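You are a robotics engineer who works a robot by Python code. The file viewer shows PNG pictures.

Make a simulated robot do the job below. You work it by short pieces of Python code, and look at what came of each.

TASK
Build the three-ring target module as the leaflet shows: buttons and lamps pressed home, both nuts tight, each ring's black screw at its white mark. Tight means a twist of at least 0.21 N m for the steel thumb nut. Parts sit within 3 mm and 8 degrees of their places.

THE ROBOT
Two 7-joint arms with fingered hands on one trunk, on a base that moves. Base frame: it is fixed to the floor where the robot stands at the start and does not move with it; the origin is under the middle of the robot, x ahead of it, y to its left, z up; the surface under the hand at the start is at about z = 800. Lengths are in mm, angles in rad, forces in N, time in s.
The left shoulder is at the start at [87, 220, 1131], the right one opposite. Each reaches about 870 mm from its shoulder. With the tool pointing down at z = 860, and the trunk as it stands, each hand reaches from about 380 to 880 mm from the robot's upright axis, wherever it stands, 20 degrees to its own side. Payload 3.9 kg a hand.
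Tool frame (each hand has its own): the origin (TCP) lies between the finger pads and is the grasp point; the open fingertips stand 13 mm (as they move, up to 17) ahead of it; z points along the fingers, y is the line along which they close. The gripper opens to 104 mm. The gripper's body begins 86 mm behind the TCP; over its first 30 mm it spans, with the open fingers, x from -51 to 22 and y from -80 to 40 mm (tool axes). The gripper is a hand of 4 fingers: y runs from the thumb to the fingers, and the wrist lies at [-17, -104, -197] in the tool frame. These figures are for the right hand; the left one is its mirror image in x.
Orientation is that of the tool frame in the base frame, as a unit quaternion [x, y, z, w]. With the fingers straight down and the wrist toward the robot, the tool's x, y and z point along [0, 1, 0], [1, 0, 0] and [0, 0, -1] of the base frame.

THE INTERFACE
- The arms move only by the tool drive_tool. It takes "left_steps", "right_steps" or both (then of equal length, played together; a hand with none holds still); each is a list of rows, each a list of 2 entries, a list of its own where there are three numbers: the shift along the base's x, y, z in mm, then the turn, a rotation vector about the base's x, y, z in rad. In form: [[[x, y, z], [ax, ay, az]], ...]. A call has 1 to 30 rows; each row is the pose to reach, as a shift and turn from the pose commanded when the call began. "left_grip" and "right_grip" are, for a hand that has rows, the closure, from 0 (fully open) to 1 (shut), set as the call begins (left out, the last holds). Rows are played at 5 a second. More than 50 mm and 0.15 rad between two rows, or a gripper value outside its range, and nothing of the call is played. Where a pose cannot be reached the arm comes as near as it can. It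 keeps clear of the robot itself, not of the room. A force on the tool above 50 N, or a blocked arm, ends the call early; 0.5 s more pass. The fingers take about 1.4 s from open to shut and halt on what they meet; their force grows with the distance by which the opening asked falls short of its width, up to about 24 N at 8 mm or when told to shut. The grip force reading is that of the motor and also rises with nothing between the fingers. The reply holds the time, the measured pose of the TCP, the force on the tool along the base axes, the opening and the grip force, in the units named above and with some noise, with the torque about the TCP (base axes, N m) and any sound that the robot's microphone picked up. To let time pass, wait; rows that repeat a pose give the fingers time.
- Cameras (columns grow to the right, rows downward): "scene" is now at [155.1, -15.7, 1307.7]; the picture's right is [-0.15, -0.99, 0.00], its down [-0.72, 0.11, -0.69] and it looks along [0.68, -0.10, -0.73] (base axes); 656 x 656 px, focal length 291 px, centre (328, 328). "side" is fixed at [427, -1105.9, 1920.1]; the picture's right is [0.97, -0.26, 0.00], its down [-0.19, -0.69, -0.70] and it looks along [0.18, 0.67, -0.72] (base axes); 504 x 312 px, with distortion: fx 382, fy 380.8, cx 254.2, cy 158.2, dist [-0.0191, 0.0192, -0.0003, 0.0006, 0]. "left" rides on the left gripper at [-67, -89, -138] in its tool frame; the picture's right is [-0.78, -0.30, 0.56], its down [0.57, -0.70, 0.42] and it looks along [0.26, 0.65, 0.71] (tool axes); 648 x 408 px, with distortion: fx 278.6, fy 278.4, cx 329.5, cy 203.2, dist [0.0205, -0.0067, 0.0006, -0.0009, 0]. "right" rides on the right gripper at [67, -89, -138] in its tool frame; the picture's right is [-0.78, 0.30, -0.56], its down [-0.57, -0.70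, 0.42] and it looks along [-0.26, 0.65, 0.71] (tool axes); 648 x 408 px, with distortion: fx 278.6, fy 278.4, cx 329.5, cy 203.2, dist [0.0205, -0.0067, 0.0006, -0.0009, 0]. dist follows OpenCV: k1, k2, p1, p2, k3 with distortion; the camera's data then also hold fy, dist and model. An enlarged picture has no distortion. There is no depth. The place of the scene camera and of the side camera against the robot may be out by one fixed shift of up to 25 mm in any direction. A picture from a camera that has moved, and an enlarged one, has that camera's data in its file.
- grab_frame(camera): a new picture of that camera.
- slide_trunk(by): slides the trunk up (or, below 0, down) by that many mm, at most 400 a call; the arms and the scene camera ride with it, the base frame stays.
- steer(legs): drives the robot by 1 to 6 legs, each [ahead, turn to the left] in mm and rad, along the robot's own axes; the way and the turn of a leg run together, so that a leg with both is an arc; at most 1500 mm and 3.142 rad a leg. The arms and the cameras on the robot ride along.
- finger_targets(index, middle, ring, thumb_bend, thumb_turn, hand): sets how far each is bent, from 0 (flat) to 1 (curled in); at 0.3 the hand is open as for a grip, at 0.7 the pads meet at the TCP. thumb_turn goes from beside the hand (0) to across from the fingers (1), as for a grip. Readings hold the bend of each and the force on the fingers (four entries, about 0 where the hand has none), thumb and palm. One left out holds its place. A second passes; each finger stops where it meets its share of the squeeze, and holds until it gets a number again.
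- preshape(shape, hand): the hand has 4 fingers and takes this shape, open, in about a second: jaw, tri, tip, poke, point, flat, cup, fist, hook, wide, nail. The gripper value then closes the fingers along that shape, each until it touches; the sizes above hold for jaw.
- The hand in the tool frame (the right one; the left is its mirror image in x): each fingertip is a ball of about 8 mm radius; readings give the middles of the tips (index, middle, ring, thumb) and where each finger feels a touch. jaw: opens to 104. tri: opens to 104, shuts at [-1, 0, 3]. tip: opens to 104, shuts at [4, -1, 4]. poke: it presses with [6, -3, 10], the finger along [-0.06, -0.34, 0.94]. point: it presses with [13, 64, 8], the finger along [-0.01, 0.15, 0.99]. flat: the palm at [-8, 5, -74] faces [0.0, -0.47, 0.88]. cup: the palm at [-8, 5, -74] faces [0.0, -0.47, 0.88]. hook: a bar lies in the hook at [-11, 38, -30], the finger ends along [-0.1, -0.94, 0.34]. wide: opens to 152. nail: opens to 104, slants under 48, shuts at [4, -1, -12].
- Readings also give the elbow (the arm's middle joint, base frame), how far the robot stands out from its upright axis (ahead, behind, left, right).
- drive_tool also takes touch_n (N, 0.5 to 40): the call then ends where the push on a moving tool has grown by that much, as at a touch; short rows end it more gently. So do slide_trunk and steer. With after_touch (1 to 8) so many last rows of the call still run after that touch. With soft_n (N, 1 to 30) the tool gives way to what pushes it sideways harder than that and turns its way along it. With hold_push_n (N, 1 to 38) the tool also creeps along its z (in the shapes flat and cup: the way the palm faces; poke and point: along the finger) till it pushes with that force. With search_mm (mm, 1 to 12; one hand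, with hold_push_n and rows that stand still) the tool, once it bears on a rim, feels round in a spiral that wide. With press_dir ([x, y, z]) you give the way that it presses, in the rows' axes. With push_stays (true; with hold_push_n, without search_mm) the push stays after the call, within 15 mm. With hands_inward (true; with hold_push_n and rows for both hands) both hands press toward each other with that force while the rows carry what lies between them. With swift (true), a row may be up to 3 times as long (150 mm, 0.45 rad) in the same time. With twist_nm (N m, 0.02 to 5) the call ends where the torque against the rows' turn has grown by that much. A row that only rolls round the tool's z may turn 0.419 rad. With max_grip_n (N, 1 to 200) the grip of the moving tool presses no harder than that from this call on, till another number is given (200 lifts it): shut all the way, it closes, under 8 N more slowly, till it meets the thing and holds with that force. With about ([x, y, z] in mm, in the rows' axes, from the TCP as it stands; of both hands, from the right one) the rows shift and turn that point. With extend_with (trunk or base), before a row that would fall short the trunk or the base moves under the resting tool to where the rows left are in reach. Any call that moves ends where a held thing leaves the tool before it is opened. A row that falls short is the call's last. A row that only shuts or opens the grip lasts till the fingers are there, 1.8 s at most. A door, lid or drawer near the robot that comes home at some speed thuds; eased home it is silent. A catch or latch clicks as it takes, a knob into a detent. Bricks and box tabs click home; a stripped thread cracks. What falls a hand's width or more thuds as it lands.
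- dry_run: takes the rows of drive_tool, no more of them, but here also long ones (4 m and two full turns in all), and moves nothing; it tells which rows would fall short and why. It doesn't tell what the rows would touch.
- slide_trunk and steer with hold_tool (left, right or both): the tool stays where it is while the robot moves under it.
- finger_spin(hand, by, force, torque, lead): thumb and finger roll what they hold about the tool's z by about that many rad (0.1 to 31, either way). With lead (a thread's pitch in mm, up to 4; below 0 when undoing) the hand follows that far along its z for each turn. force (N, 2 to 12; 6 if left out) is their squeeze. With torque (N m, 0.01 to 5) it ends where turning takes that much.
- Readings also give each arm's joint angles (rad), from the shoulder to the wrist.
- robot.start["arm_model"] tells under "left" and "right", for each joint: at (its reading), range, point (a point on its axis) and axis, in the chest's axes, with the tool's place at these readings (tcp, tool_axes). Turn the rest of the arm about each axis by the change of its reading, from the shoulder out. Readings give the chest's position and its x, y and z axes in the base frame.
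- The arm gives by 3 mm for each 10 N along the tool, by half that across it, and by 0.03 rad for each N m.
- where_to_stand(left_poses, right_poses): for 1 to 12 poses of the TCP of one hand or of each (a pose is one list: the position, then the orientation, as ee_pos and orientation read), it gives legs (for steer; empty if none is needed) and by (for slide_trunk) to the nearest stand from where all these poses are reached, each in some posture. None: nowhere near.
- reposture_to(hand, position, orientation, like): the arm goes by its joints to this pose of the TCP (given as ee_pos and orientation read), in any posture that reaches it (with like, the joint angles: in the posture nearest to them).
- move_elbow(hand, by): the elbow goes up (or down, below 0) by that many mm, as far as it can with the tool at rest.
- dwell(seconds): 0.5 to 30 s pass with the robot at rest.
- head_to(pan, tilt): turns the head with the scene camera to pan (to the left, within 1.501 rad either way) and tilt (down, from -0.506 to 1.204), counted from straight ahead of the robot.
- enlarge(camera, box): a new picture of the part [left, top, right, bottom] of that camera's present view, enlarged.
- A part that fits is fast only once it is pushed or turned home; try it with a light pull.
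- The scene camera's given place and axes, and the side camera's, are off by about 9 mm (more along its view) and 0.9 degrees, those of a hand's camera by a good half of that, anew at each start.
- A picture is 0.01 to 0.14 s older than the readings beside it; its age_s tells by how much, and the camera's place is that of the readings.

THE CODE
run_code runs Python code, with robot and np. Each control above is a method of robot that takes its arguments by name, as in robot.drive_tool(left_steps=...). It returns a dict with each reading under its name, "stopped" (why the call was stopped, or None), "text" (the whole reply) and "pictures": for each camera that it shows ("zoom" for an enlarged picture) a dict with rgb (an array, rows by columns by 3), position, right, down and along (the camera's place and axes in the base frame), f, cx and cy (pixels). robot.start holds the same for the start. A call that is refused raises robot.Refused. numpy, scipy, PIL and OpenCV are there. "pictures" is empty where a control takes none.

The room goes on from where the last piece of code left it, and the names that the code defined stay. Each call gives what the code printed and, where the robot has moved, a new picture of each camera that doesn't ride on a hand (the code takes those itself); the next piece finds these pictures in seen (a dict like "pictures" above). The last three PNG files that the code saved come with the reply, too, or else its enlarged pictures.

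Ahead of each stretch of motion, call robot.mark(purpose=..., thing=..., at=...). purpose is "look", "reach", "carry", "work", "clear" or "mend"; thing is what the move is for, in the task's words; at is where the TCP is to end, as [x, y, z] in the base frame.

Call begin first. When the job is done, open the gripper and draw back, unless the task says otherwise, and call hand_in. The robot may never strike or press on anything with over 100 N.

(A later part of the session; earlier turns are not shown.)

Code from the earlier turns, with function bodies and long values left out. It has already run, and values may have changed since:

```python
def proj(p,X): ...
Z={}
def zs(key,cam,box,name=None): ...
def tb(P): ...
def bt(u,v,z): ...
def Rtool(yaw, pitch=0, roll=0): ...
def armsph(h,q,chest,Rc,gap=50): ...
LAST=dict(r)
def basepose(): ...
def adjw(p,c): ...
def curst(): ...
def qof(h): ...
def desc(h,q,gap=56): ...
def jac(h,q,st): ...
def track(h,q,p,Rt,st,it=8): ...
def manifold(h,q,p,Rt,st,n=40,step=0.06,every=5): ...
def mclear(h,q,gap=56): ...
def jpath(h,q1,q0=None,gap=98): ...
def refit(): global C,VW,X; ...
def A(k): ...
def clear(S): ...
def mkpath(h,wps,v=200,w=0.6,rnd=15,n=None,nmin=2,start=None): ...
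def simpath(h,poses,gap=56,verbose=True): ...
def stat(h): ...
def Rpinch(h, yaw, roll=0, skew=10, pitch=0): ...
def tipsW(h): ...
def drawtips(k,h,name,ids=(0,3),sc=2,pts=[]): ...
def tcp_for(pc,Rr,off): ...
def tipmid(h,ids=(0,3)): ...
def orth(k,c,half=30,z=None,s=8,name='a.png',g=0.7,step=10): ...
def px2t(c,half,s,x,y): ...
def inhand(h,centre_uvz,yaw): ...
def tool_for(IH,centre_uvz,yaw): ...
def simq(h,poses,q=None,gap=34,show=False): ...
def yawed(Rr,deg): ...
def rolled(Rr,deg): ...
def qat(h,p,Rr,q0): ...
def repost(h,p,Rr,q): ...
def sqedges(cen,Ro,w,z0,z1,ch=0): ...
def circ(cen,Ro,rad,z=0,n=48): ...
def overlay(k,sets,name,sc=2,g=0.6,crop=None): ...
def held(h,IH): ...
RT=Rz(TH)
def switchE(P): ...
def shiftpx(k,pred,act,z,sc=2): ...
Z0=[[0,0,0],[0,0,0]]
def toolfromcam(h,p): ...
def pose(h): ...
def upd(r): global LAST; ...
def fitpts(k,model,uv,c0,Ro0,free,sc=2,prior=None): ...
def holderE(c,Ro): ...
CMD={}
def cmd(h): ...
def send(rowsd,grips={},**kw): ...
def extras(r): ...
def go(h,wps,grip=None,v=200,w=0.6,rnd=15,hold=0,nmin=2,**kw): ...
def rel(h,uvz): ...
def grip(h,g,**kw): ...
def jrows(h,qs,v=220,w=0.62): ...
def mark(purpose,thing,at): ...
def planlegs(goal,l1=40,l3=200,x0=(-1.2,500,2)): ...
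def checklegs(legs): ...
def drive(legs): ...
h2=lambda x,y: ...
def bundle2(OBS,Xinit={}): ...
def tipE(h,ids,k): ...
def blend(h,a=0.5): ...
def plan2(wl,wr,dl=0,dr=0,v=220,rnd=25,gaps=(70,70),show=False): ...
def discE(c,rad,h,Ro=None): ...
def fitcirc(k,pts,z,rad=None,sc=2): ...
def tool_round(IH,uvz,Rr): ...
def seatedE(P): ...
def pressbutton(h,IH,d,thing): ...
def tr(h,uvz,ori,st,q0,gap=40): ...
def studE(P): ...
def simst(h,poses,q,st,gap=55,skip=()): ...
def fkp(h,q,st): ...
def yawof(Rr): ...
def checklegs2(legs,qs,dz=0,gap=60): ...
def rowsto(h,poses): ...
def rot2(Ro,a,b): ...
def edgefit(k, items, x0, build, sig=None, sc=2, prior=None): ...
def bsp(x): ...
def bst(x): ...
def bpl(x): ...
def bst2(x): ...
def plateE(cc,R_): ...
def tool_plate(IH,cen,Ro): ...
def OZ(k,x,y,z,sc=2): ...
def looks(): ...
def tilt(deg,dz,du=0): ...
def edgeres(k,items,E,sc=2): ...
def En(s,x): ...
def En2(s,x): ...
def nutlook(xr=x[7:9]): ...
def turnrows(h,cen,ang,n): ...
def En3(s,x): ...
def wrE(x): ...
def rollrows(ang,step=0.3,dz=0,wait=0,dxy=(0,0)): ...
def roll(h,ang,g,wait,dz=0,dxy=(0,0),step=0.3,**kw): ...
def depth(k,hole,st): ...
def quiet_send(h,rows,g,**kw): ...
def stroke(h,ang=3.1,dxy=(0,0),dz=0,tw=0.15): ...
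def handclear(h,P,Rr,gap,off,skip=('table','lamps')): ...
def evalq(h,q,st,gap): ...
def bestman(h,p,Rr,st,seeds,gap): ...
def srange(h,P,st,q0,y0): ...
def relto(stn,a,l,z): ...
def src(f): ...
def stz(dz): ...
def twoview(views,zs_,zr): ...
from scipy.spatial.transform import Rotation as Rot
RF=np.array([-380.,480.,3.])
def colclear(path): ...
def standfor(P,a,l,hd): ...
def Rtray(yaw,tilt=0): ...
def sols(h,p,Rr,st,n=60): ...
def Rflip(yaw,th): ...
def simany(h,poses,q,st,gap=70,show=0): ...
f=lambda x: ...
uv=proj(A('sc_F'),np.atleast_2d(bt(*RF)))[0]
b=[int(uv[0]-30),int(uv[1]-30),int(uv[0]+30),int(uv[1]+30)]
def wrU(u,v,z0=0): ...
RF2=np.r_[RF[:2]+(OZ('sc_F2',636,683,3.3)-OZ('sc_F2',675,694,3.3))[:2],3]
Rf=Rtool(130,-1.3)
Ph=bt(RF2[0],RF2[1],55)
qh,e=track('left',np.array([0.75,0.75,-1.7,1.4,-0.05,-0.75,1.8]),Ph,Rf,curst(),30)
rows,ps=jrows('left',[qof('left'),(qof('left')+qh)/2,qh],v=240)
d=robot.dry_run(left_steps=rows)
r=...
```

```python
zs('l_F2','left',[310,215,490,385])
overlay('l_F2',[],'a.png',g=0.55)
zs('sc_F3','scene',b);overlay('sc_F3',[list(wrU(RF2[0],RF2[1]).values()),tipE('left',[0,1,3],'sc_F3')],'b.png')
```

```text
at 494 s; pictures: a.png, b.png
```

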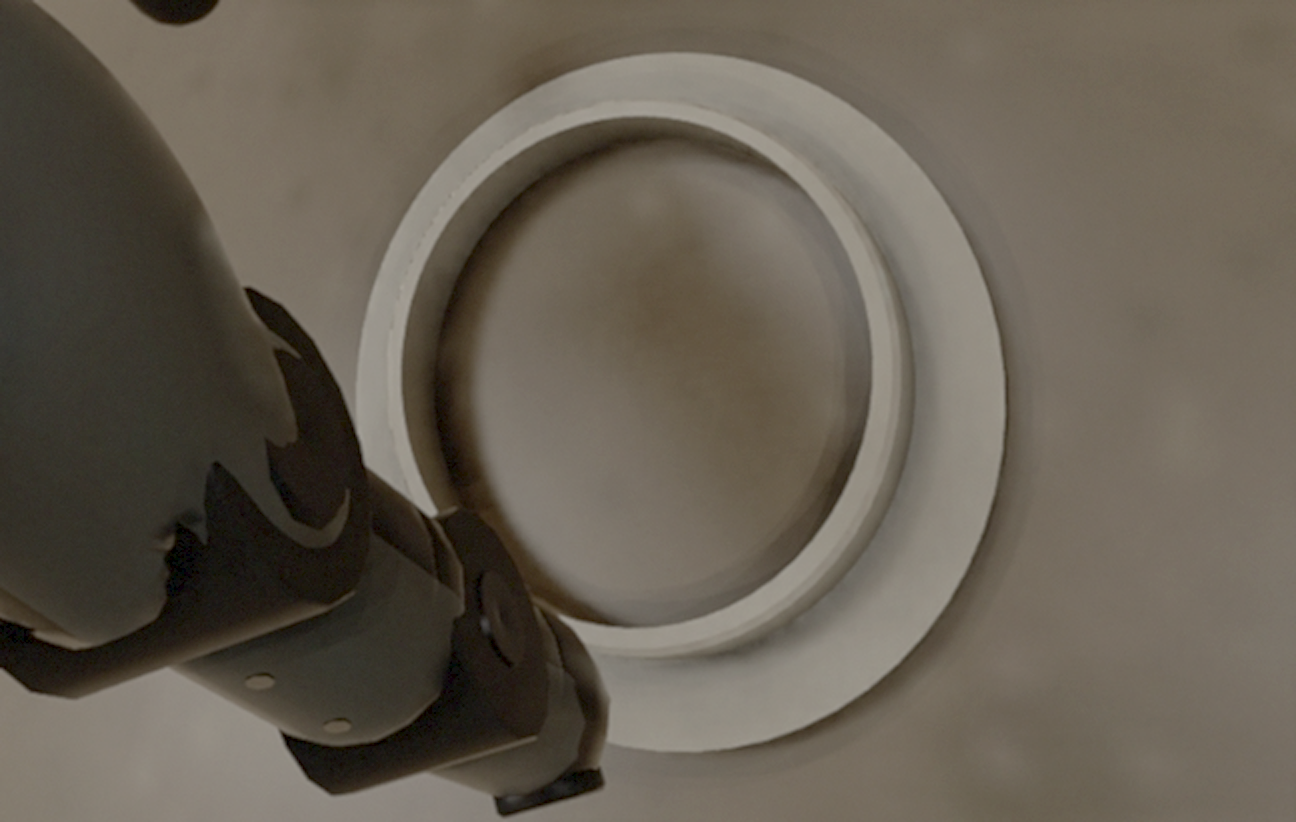

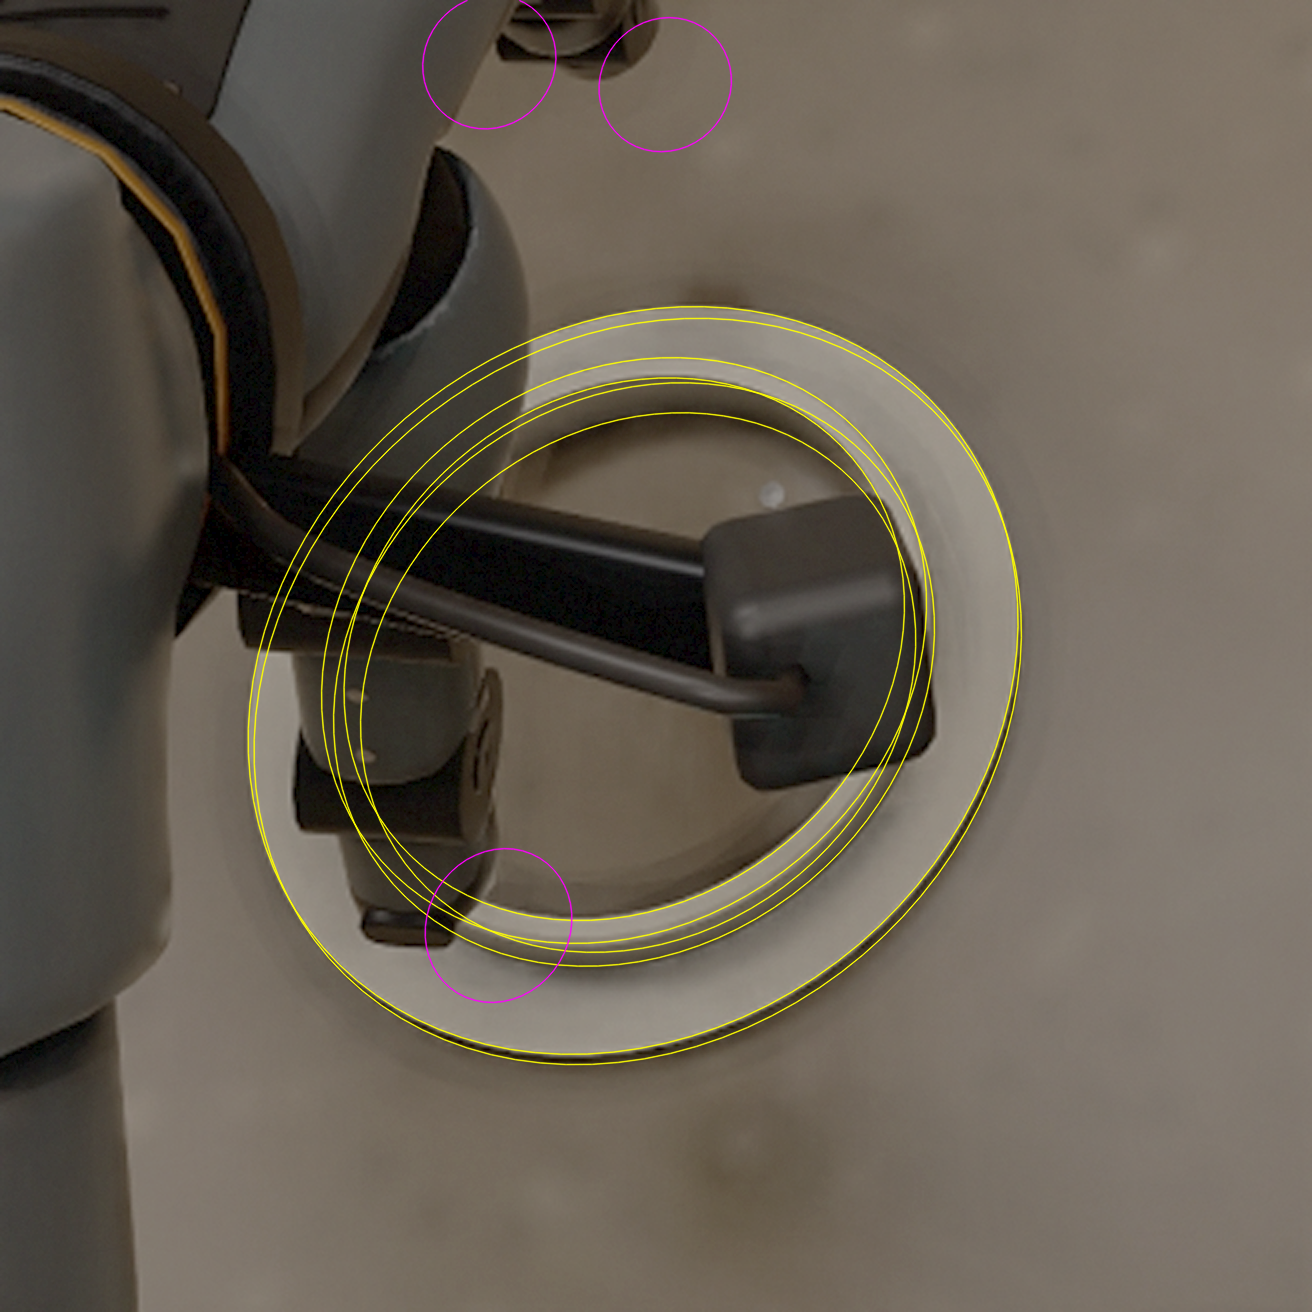

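```python
items=[('o',[(356,400),(372,295),(420,190),(500,110),(590,65),(680,52),(780,72),(880,128),(950,212),(995,320),(1005,420),(990,530),(945,630),(870,695),(780,738),(690,752),(620,746)]),
       ('it',[(402,370),(415,285),(460,205),(530,147),(620,117),(700,124),(780,168),(840,245),(870,340),(866,440),(830,520),(770,585),(700,617),(630,628)])]
x=edgefit('l_F2',items,[RF2[0],RF2[1],0],lambda x:wrU(*x));print(x)
x2=edgefit('l_F2',items,[RF2[0],RF2[1]],lambda x:wrU(*x));print(x2)
overlay('l_F2',[list(wrU(*x).values())],'a.png',g=0.55)
```

```text
rms px 3.10
[-369.35  475.53    2.04]
rms px 4.25
[-369.91  475.78]
at 494 s; pictures: a.png
```

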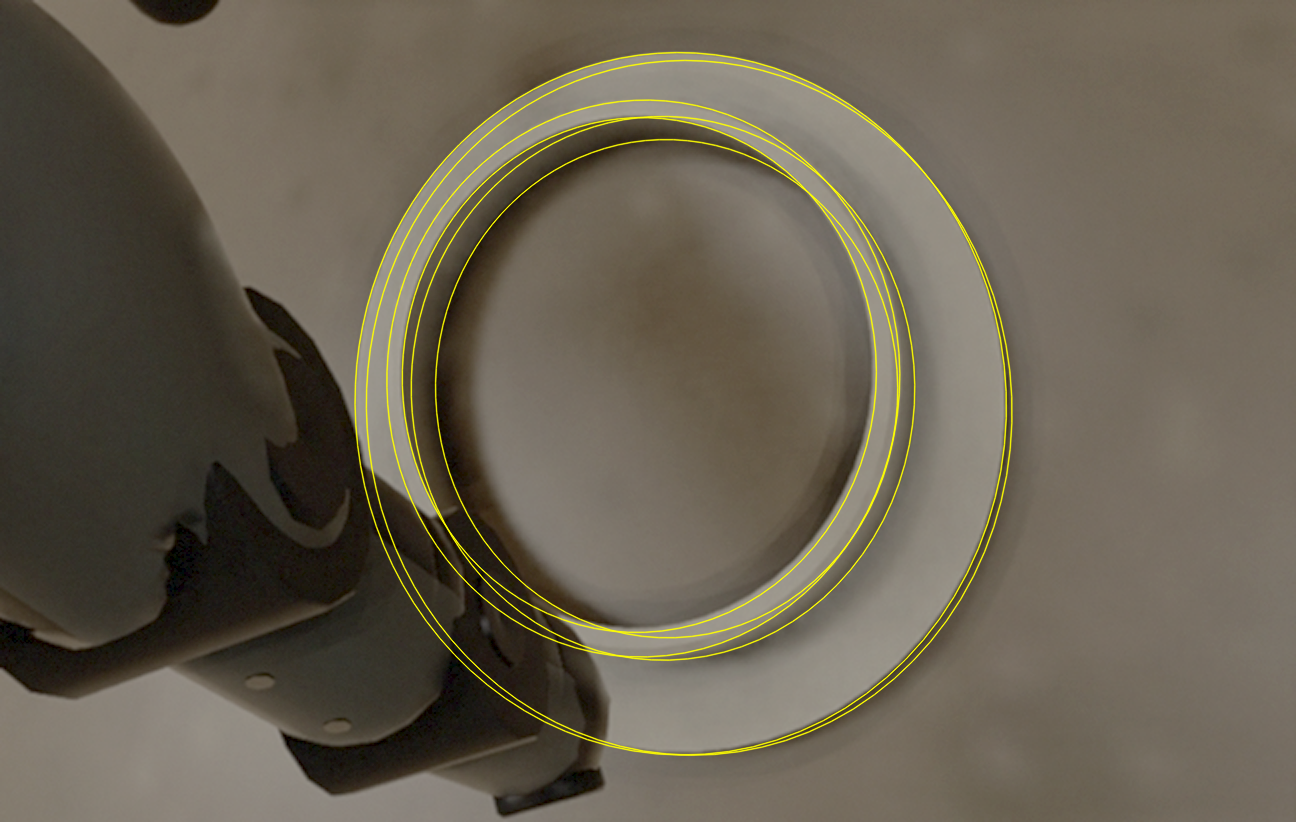

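```python
print(LAST['left_bend'])
RF3=np.array([-369.5,475.6,1.5])
blend('left',0.5)
Rf=Rtool(130,-1.3)
Pg=tcp_for(bt(RF3[0],RF3[1],RF3[2]+3.3+8+6),Rf,(0,-0.8,3.8));print(tb(Pg))
r=go('left',[(Pg+[0,0,14],Rf),(Pg,Rf)],grip=0.2,v=80,rnd=6,touch_n=2)
print(LAST['left_fingertips'],LAST['left_bend']);print(tb(tipsW('left')))
zs('l_F3','left',[270,160,450,330])
overlay('l_F3',[list(wrU(*RF3).values()),tipE('left',[0,1,3],'l_F3')],'a.png',g=0.55)
```

```text
[0.35, 0.35, 0.95, 0.36, 0.98]
[-369.96  476.15   22.62]
left t 496.0 stopped None tcp [-368.81  474.2    22.94] yaw 130.0 F [0.5, 0.9, -0.1] T [0.0, -0.02, -0.03] gap 83.6 gf 0.1 [0.0, 0.0, 0.0, 0.0, 0.0, 0.1]
  q [ 0.47  0.62 -1.36  1.36 -0.15 -0.74  1.58] ] arm table 0 630 hand top 6 887 own 153 elb [-335.   87.  399.]
  off cmd [ 1.15 -1.95  0.32] [-0.38  0.03  0.02]
   stops so far : 1
[[-10.9, 49.2, 4.3], [10.7, 48.4, 4.4], [30.5, -6.8, -53.8], [0.5, -50.2, 3.1]] [0.38, 0.38, 0.95, 0.38, 0.99]
[[-392.15  518.93   19.45]
 [-408.18  504.43   19.42]
 [-387.03  448.8    76.73]
 [-336.96  435.47   18.97]]
at 496 s; pictures: scene, side, a.png
```

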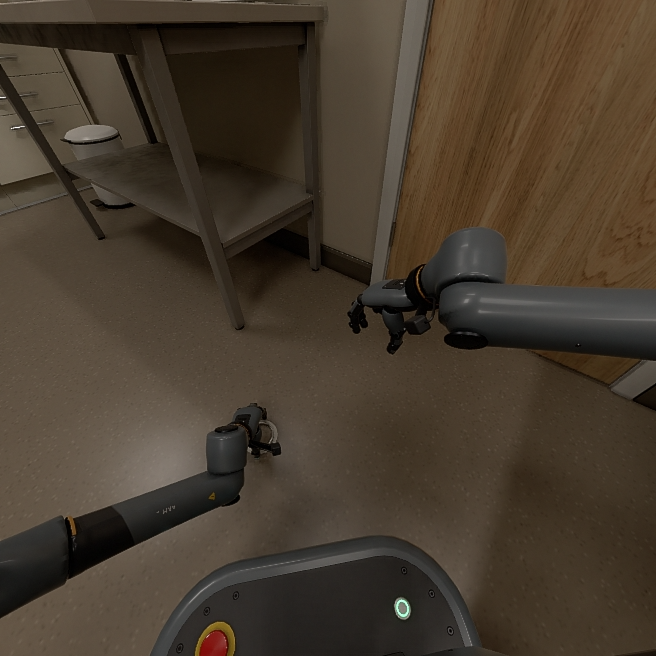

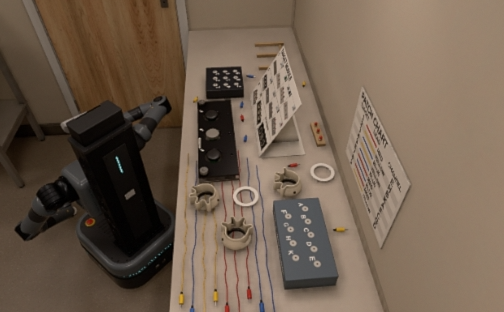

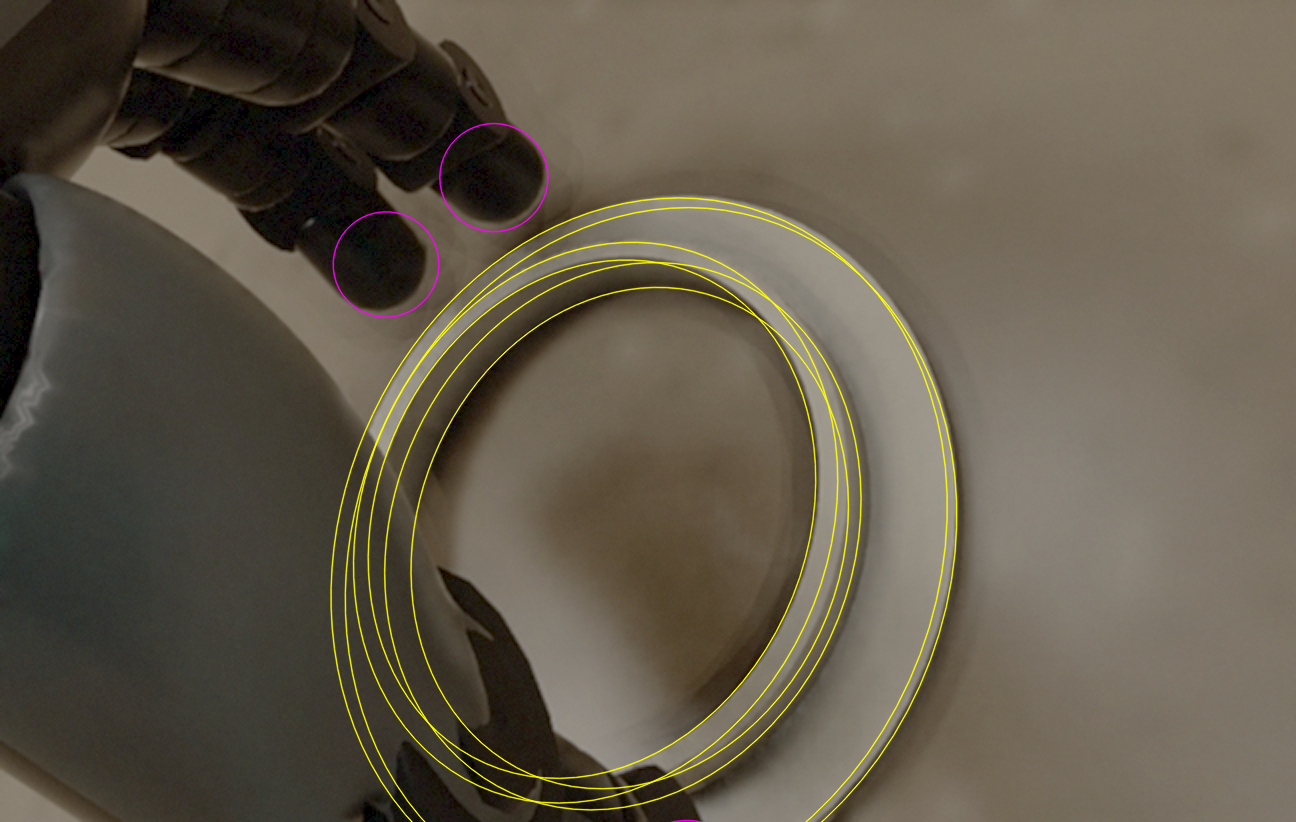

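```python
rows=[[list(map(float,bt(-0.6,0.7,dz))),[0,0,0]] for dz in (-0.5,-2,-4,-5.5,-7,-8.5,-10)]
r=send({'left':rows},{'left':0.235},touch_n=2.2)
print(LAST['left_fingertips'],LAST['left_bend']);T_=tb(tipsW('left'));print(T_,np.linalg.norm(T_[:,:2]-RF3[:2],axis=1))
zs('l_F4','left',[270,160,450,330])
overlay('l_F4',[list(wrU(*RF3).values()),tipE('left',[0,1,3],'l_F4')],'a.png',g=0.55)
```

```text
left t 498.1 stopped stopped in row 7 (left hand): the force on the tool changed by as much as was asked; the commanded pose now lies on the row's line, as far along as the tool got tcp [-366.9   477.57   12.65] yaw 130.0 F [-0.1, -0.5, 0.7] T [-0.01, 0.0, -0.01] gap 79.2 gf 0.1 [0.1, 0.1, 0.0, 0.0, 0.7, 0.0]
  q [ 0.46  0.59 -1.36  1.31 -0.17 -0.72  1.59] ] arm table 0 628 hand top 6 893 own 148 elb [-330.   91.  395.]
   left_touch : [None, None, None, [-0.3, -44.6, 10.2]]
   stops so far : 1
[[-10.4, 47.8, 3.8], [11.0, 48.2, 4.7], [30.5, -6.7, -52.8], [0.0, -48.5, 2.3]] [0.39, 0.39, 0.95, 0.4, 0.99]
[[-389.73  520.89    9.66]
 [-406.39  507.45    8.85]
 [-385.2   452.23   65.44]
 [-335.75  440.46    9.49]] [49.61 48.73 28.15 48.72]
at 498 s; pictures: scene, side, a.png
```

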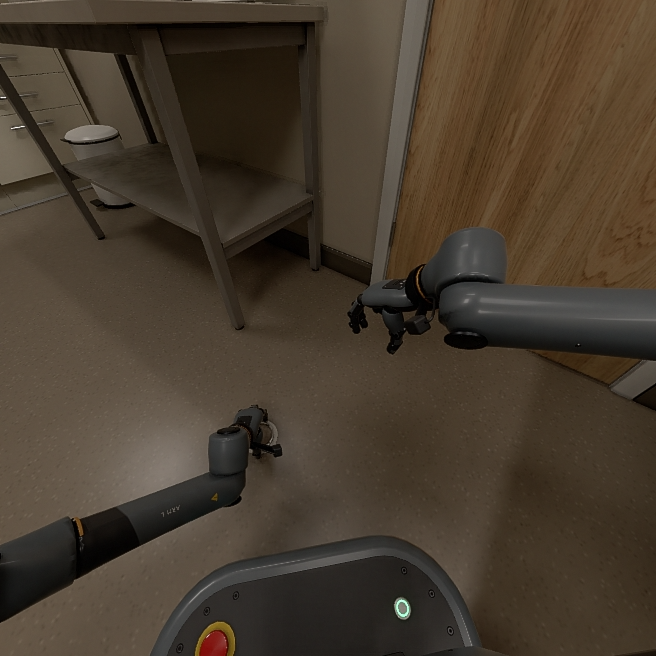

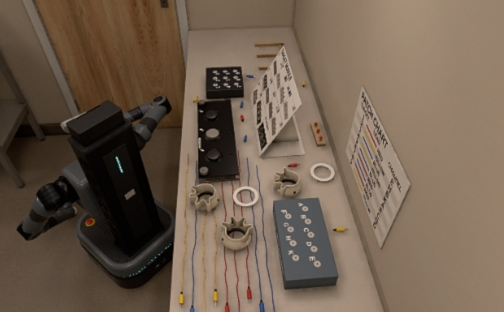

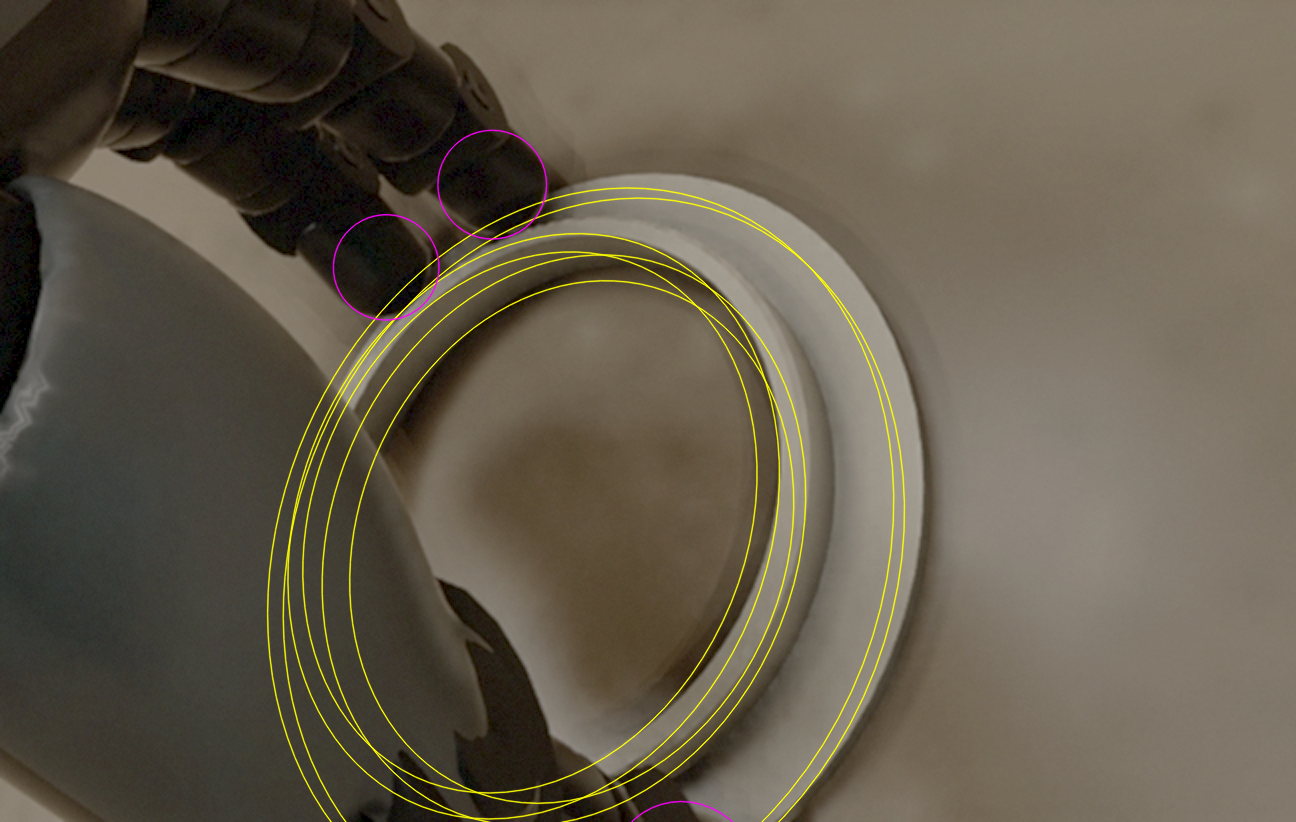

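```python
items=[('o',[(580,182),(650,173),(730,186),(810,230),(875,305),(912,400),(924,500),(908,620),(868,720),(815,800)]),
       ('it',[(358,402),(400,340),(470,275),(540,247),(600,239),(670,255),(730,305),(768,380),(780,470),(768,560),(735,640),(690,705),(640,750)])]
def wrU2(u,v,z0,h=10.9,ri=33.6):
    c_=bt(u,v,z0);return dict(o=circ(c_,RT,47,3.3,96),ob=circ(c_,RT,47,0,96),sb=circ(c_,RT,36.7,3.3,96),st=circ(c_,RT,36.7,h,96),it=circ(c_,RT,ri,h,96),ib=circ(c_,RT,ri,0.5,96))
x=edgefit('l_F4',items,list(RF3),lambda x:wrU2(*x));print(x)
x5=edgefit('l_F4',items,list(RF3)+[10.9,33.6],lambda x:wrU2(*x));print(x5)
print(np.linalg.norm(T_[:,:2]-x[:2],axis=1),T_[:,2]-x[2])
overlay('l_F4',[list(wrU2(*x5).values()),tipE('left',[0,1,3],'l_F4')],'a.png',g=0.5)
```

```text
rms px 2.27
[-364.91  476.39    3.95]
rms px 1.48
[-364.94  476.27    4.53   10.2    33.82]
[50.96 51.82 31.55 46.27] [ 5.71  4.9  61.49  5.55]
at 498 s; pictures: a.png
```

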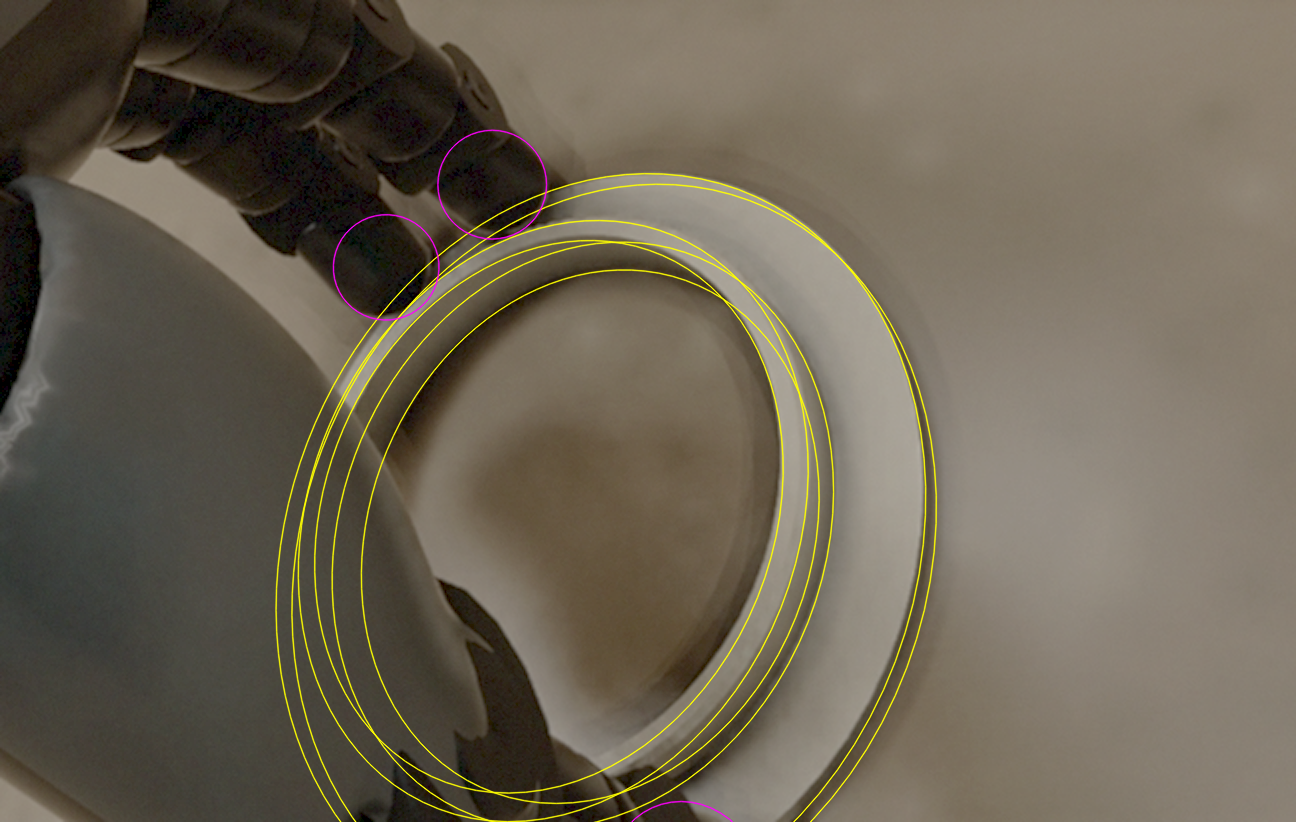

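```python
def boxat(cam,P,half):
    r=robot.grab_frame(camera=cam);k={'scene':'sc','side':'sd','left':'l','right':'r'}[cam]+'_tmp';Z[k]=r['pictures'][cam]
    uv=proj(A(k),np.atleast_2d(P))[0];H,W=Z[k]['rgb'].shape[:2]
    x0=int(np.clip(uv[0]-half,0,W-2*half-1));y0=int(np.clip(uv[1]-half,0,H-2*half-1));print(cam,uv)
    return [x0,y0,x0+2*half,y0+2*half]
P=bt(-367,476,8)
zs('r_F5','right',boxat('right',P,28));overlay('r_F5',[],'a.png',g=0.5)
zs('sd_F5','side',boxat('side',P,16));overlay('sd_F5',[],'b.png',g=0.5)
zs('l_F5','left',boxat('left',tipsW('left')[3],55));overlay('l_F5',[list(wrU2(*x5).values()),tipE('left',[0,1,3],'l_F5')],'c.png',g=0.5)
```

```text
right [138.22 179.43]
side [ 70.5  212.23]
left [367.52 343.52]
at 498 s; pictures: a.png, b.png, c.png
```

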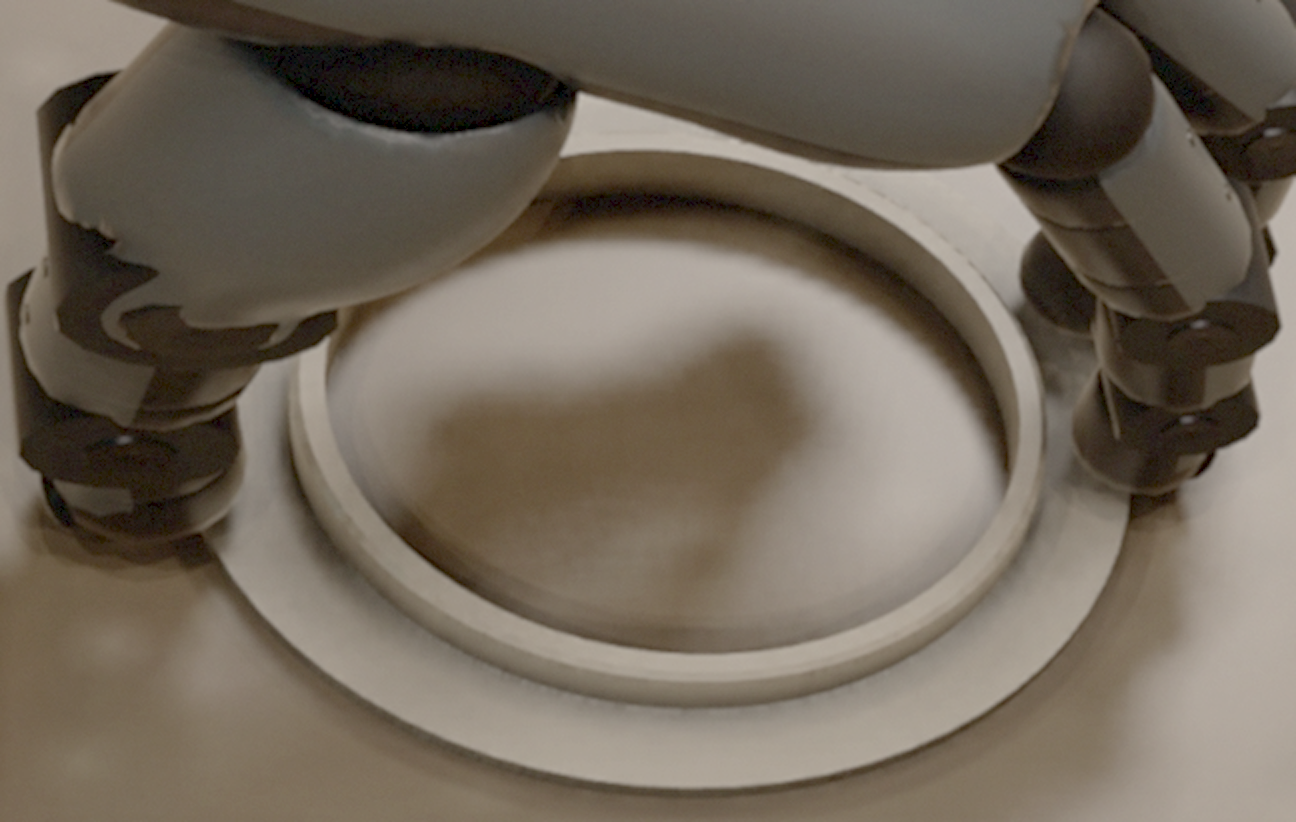

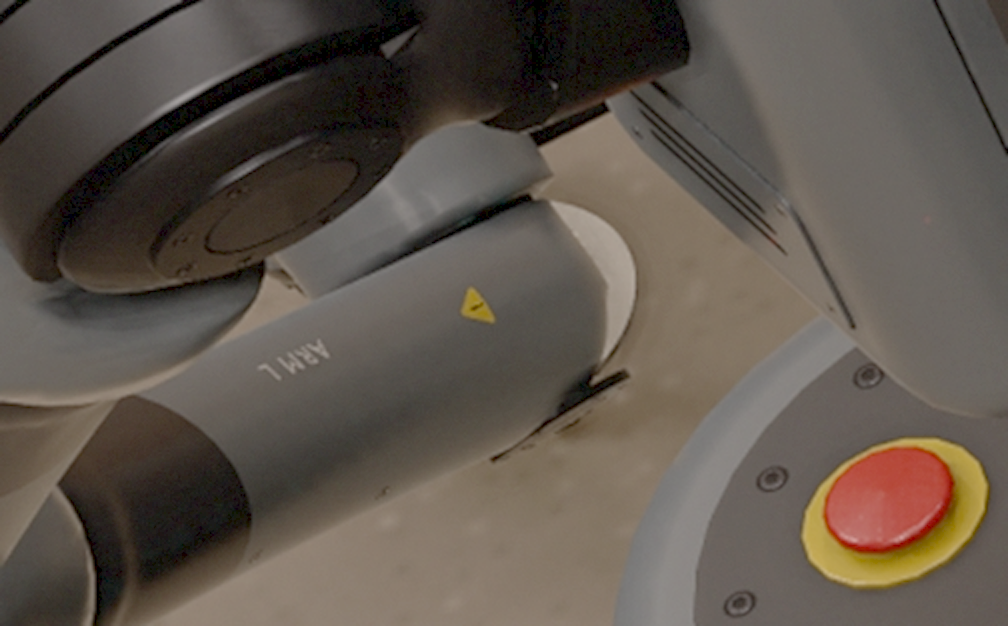

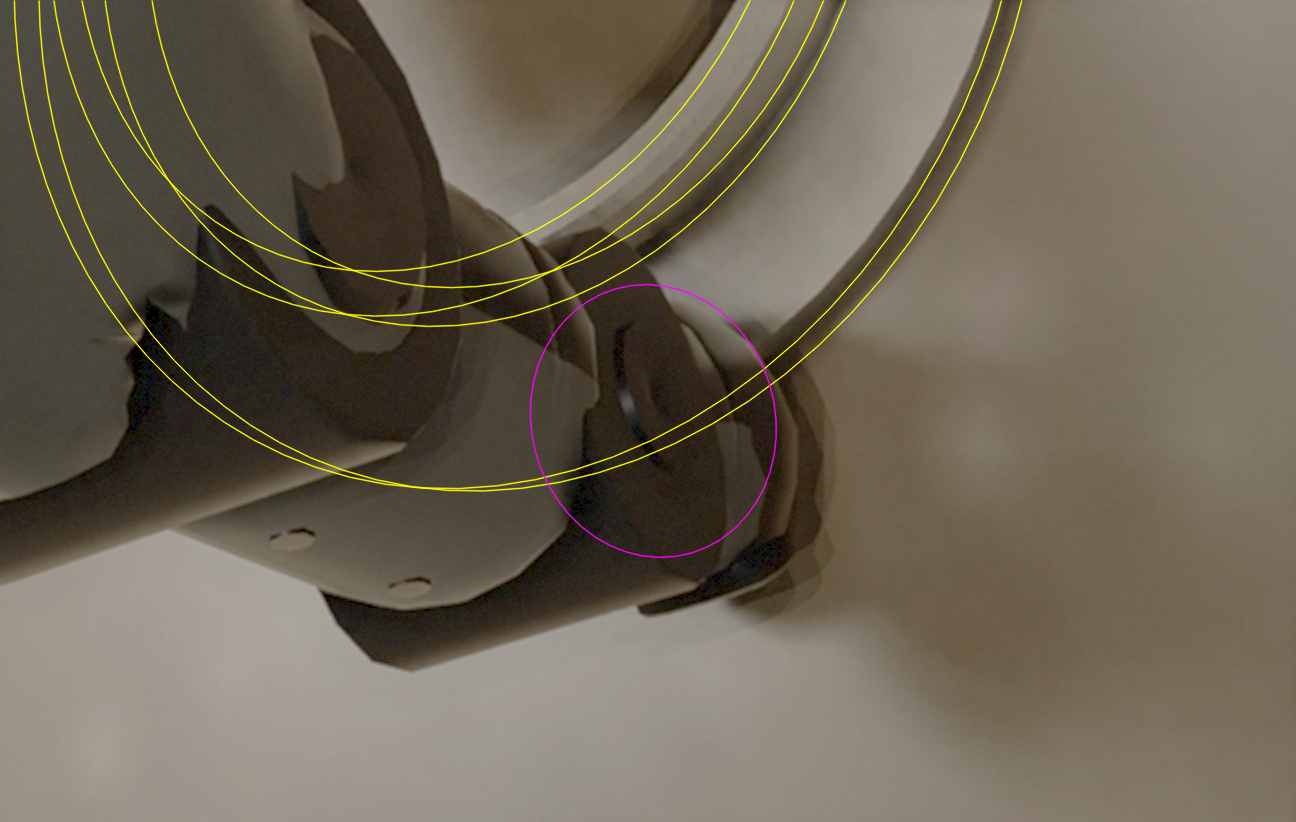

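```python
dy=pose('left')[1][:,1]*1.5;dy[2]=0.3
rows=[[list(map(float,dy)),[0,0,0]]]*6
r=send({'left':rows},{'left':1},max_grip_n=8)
print(LAST['left_fingertips'],LAST['left_bend']);T_=tb(tipsW('left'));print(T_)
zs('r_F6','right',boxat('right',P,28));overlay('r_F6',[],'a.png',g=0.5)
zs('l_F6','left',[270,160,450,330]);overlay('l_F6',[tipE('left',[0,1,3],'l_F6')],'b.png',g=0.5)
```

```text
left t 499.8 stopped None tcp [-370.23  476.41   13.34] yaw 130.0 F [0.1, -0.3, 2.1] T [-0.02, -0.03, -0.02] gap 72.4 gf 7.9 [4.1, 3.4, 0.0, 0.0, 7.8, 0.0]
  q [ 0.46  0.59 -1.36  1.31 -0.16 -0.71  1.59] ] arm table 0 629 hand top 6 894 own 149 elb [-331.   91.  396.]
  off cmd [-2.36 -2.31  0.39] [ 0.02 -0.01 -0.01]
   left_mean force : [-0.03, -0.02, 1.27]
   left_touch : [[-9.2, 38.0, 5.7], [7.7, 46.9, 12.7], None, [1.0, -38.3, 5.7]]
   stops so far : 1
[[-11.1, 42.1, 4.5], [11.1, 46.2, 3.3], [29.3, -6.7, -60.2], [0.9, -43.3, 3.3]] [0.44, 0.4, 0.99, 0.43, 1.0]
[[-388.86  515.83    9.56]
 [-408.48  504.68   10.91]
 [-387.51  451.74   73.51]
 [-343.13  442.71    9.27]]
right [138.22 179.43]
at 500 s; pictures: scene, side, a.png, b.png
```

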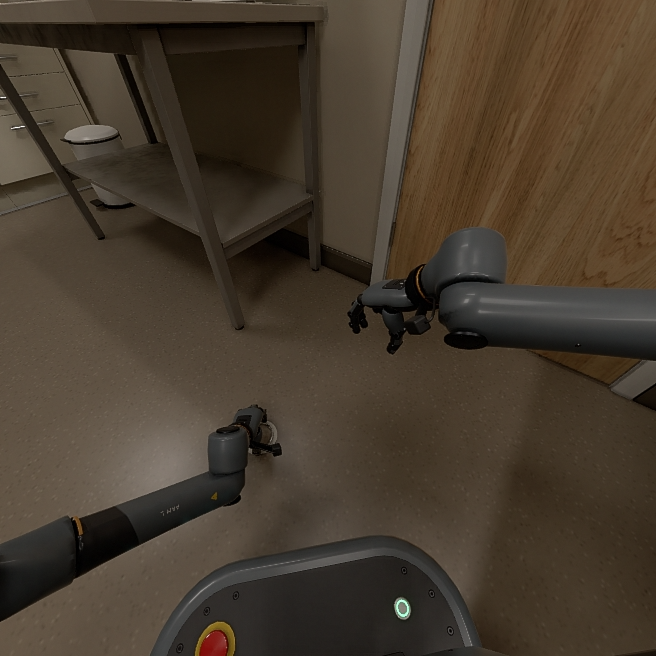

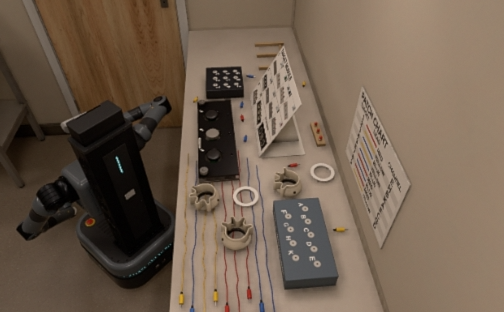

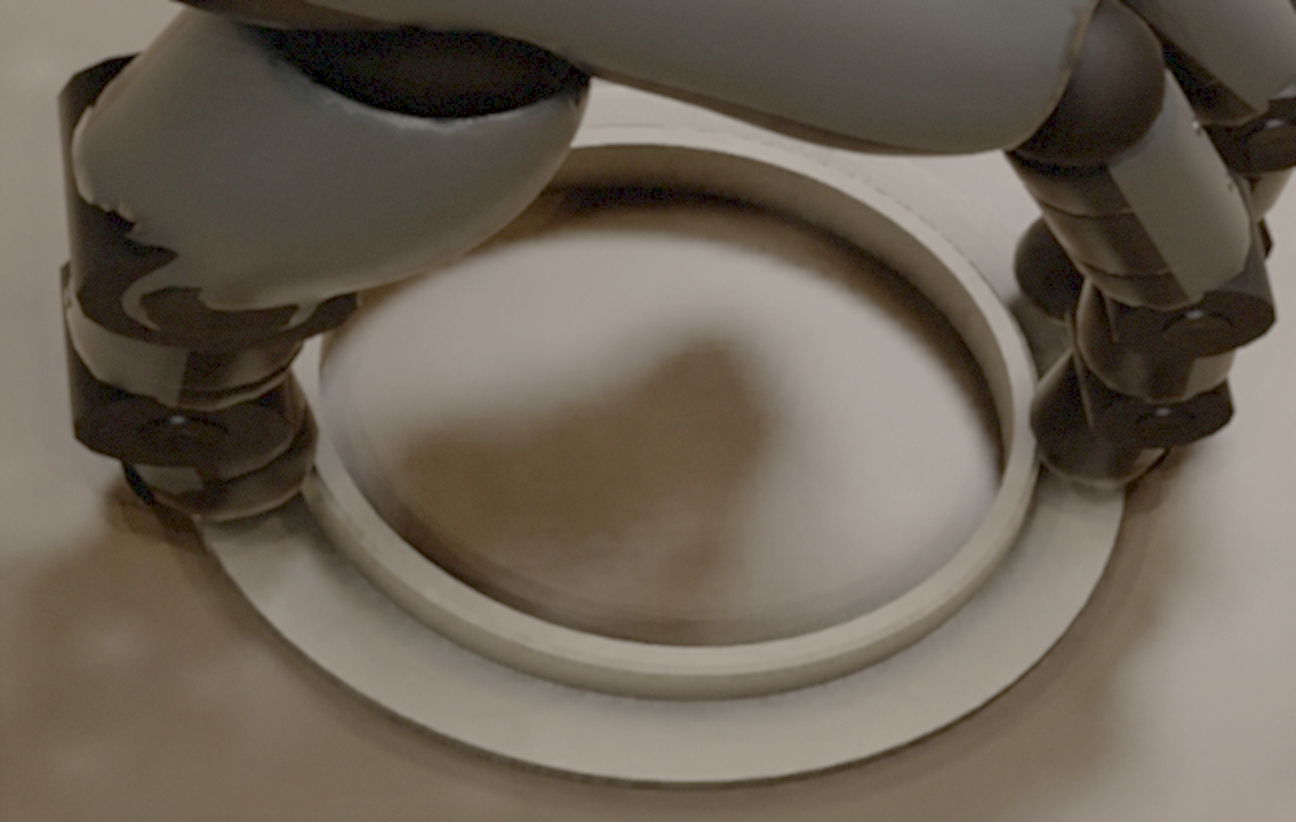

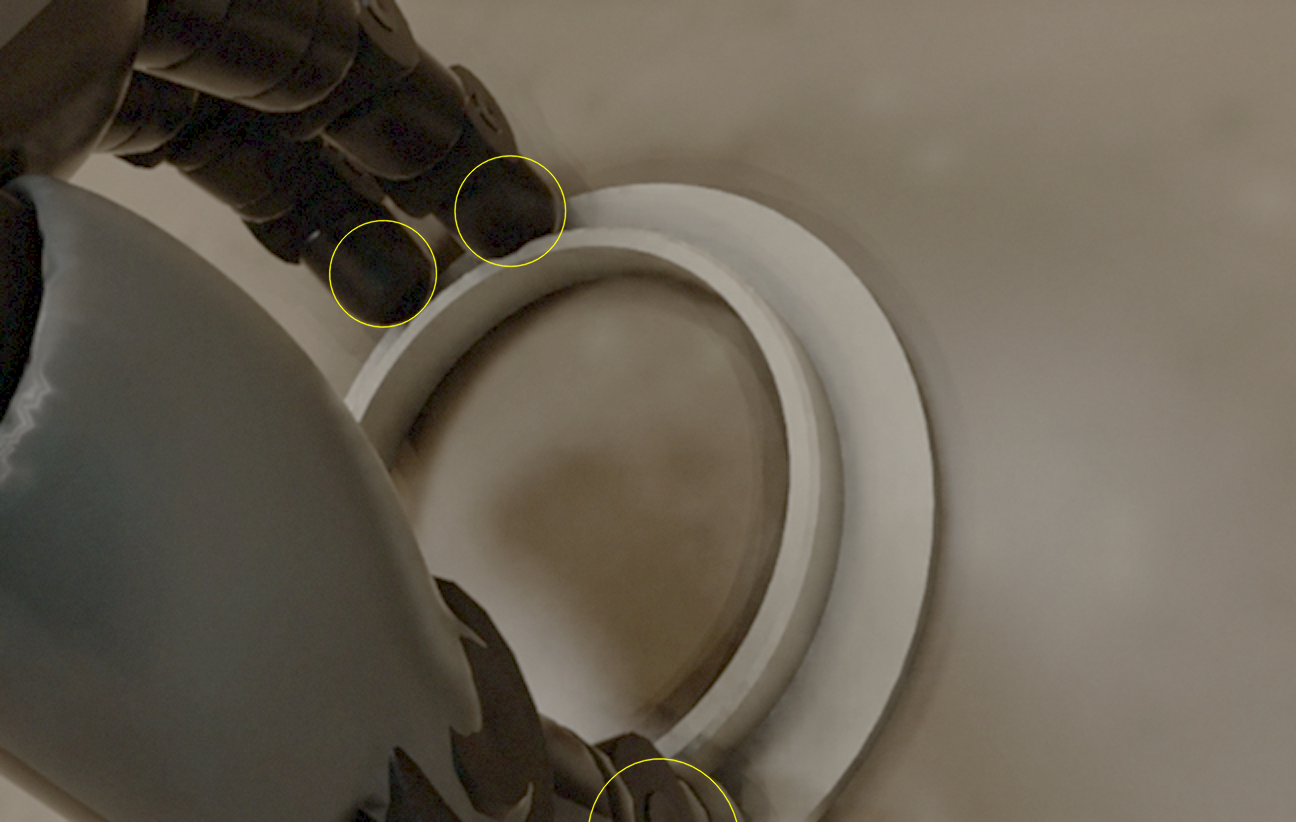

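```python
CMD.pop('left',None)
SF=basepose();hd=SF[2]
def Rflip2(yaw,th): return Rtool(yaw,0,0)@Rot.from_rotvec([0,np.radians(th),0]).as_matrix()@Rot.from_rotvec([np.radians(-1.3),0,0]).as_matrix()
p0,R0c=pose('left');print(((p0-curst()[0])@curst()[1]))
for (a_,l_,z_),yl,yr in(((500,60,440),-22,45),((500,20,430),-25,40),((520,60,420),-20,45)):
    Pt=relto(SF,a_,l_,z_)
    wl=[(p0+[0,0,45],R0c),(relto(SF,515,90,215),Rflip2(hd-14,-90)),(Pt,Rflip2(hd+yl,-179.9))]
    Ph=Pt+[0,0,13.5+2+45]
    wr=[(relto(SF,500,-150,Ph[2]+25),Rtool(hd+38,-1.3)),(Ph+[0,0,15]+(relto(SF,0,-40,0)-relto(SF,0,0,0)),Rtool(hd+yr,-1.3)),(Ph,Rtool(hd+yr,-1.3))]
    rowsl,psl=mkpath('left',wl,v=230,w=0.7,rnd=15,start=(p0,R0c))
    rowsr,psr=mkpath('right',wr,v=170,w=0.7,rnd=25,start=cmd('right'))
    print(len(rowsl),len(rowsr))
    print(simany('left',psl,qof('left'),curst()));print(simany('right',psr,qof('right'),curst()))
```

```text
[ 515.95  109.77 -605.02]
26 13
{'q': array([ 0.41,  0.57, -1.22,  1.68,  1.06,  1.36,  2.37]), 'emax': 0.0, 'marg': 0.63, 'own': 140, 'dq': 0.16}
{'q': array([ 1.36,  0.89, -1.11,  2.17,  1.14, -1.18,  0.84]), 'emax': 0.0, 'marg': 0.11, 'own': 154, 'dq': 0.12}
26 12
{'q': array([ 0.44,  0.47, -1.25,  1.58,  1.03,  1.35,  2.39]), 'emax': 0.0, 'marg': 0.61, 'own': 124, 'dq': 0.16}
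{'q': array([ 1.29,  1.  , -1.09,  2.26,  1.1 , -1.19,  0.89]), 'emax': 0.0, 'marg': 0.11, 'own': 154, 'dq': 0.11}
26 13
{'q': array([ 0.44,  0.5 , -1.21,  1.53,  1.06,  1.4 ,  2.41]), 'emax': 0.0, 'marg': 0.59, 'own': 131, 'dq': 0.16}
{'q': array([ 1.32,  0.86, -1.13,  2.11,  1.1 , -1.15,  0.8 ]), 'emax': 0.0, 'marg': 0.11, 'own': 169, 'dq': 0.11}
at 500 s; pictures: none, as the robot has not moved
```

```python
a_,l_,z_,yl,yr=500,20,430,-25,40
Pt=relto(SF,a_,l_,z_)
wl=[(p0+[0,0,45],R0c),(relto(SF,515,90,215),Rflip2(hd-14,-90)),(Pt,Rflip2(hd+yl,-179.9))]
Ph=Pt+[0,0,13.5+2+40]
wr=[(relto(SF,500,-150,Ph[2]+25),Rtool(hd+38,-1.3)),(Ph+[0,0,15]+(relto(SF,0,-40,0)-relto(SF,0,0,0)),Rtool(hd+yr,-1.3)),(Ph,Rtool(hd+yr,-1.3))]
rowsl,psl=mkpath('left',wl,v=230,w=0.7,rnd=15,start=(p0,R0c))
rowsr,psr=mkpath('right',wr,v=150,w=0.7,rnd=25,start=cmd('right'))
n=len(rowsl)+1;dr=n-len(rowsr)
RL=rowsl+[rowsl[-1]];RR_=[Z0]*dr+rowsr
d=robot.dry_run(left_steps=RL,right_steps=RR_);print(n,dr,d['text'])
print(max(np.linalg.norm(np.array(RL[i+1][0])-RL[i][0]) for i in range(n-1)),max((Rot.from_rotvec(RL[i+1][1])*Rot.from_rotvec(RL[i][1]).inv()).magnitude() for i in range(n-1)))
if 'every row' in d['text']:
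    mark('mend','white ring',Pt)
    r=send({'left':RL,'right':RR_},{'right':0.0})
    print(LAST['left_fingertips'],LAST['right_fingertips'])
    zs('r_H1','right',[150,150,390,390]);overlay('r_H1',[tipE('right',[0,1,3],'r_H1')],'a.png',g=0.6)
    zs('l_H1','left',[260,120,540,400]);overlay('l_H1',[tipE('left',[0,1,3],'l_H1'),tipE('right',[0,1,3],'l_H1')],'b.png',g=0.6)
```

```text
27 14 left hand would fall short: row 26, 27 (row 26: the arm would meet the other arm; short by 4.0 mm and 3.089 rad; another posture of the arm reaches the last pose; with extend_with the robot looks for a place from which the rows are in reach)
left fingertips at the last pose, as now bent (base frame): [[-230.0, 604.0, 433.0], [-209.0, 612.0, 433.0], [-180.0, 562.0, 371.0], [-202.0, 523.0, 435.0]]
right fingertips at the last pose, as now bent (base frame): [[-247.0, 563.0, 482.0], [-242.0, 583.0, 482.0], [-194.0, 591.0, 539.0], [-173.0, 554.0, 481.0]]
27.95065034962421 0.13508815623385612
at 500 s; pictures: scene, side
```

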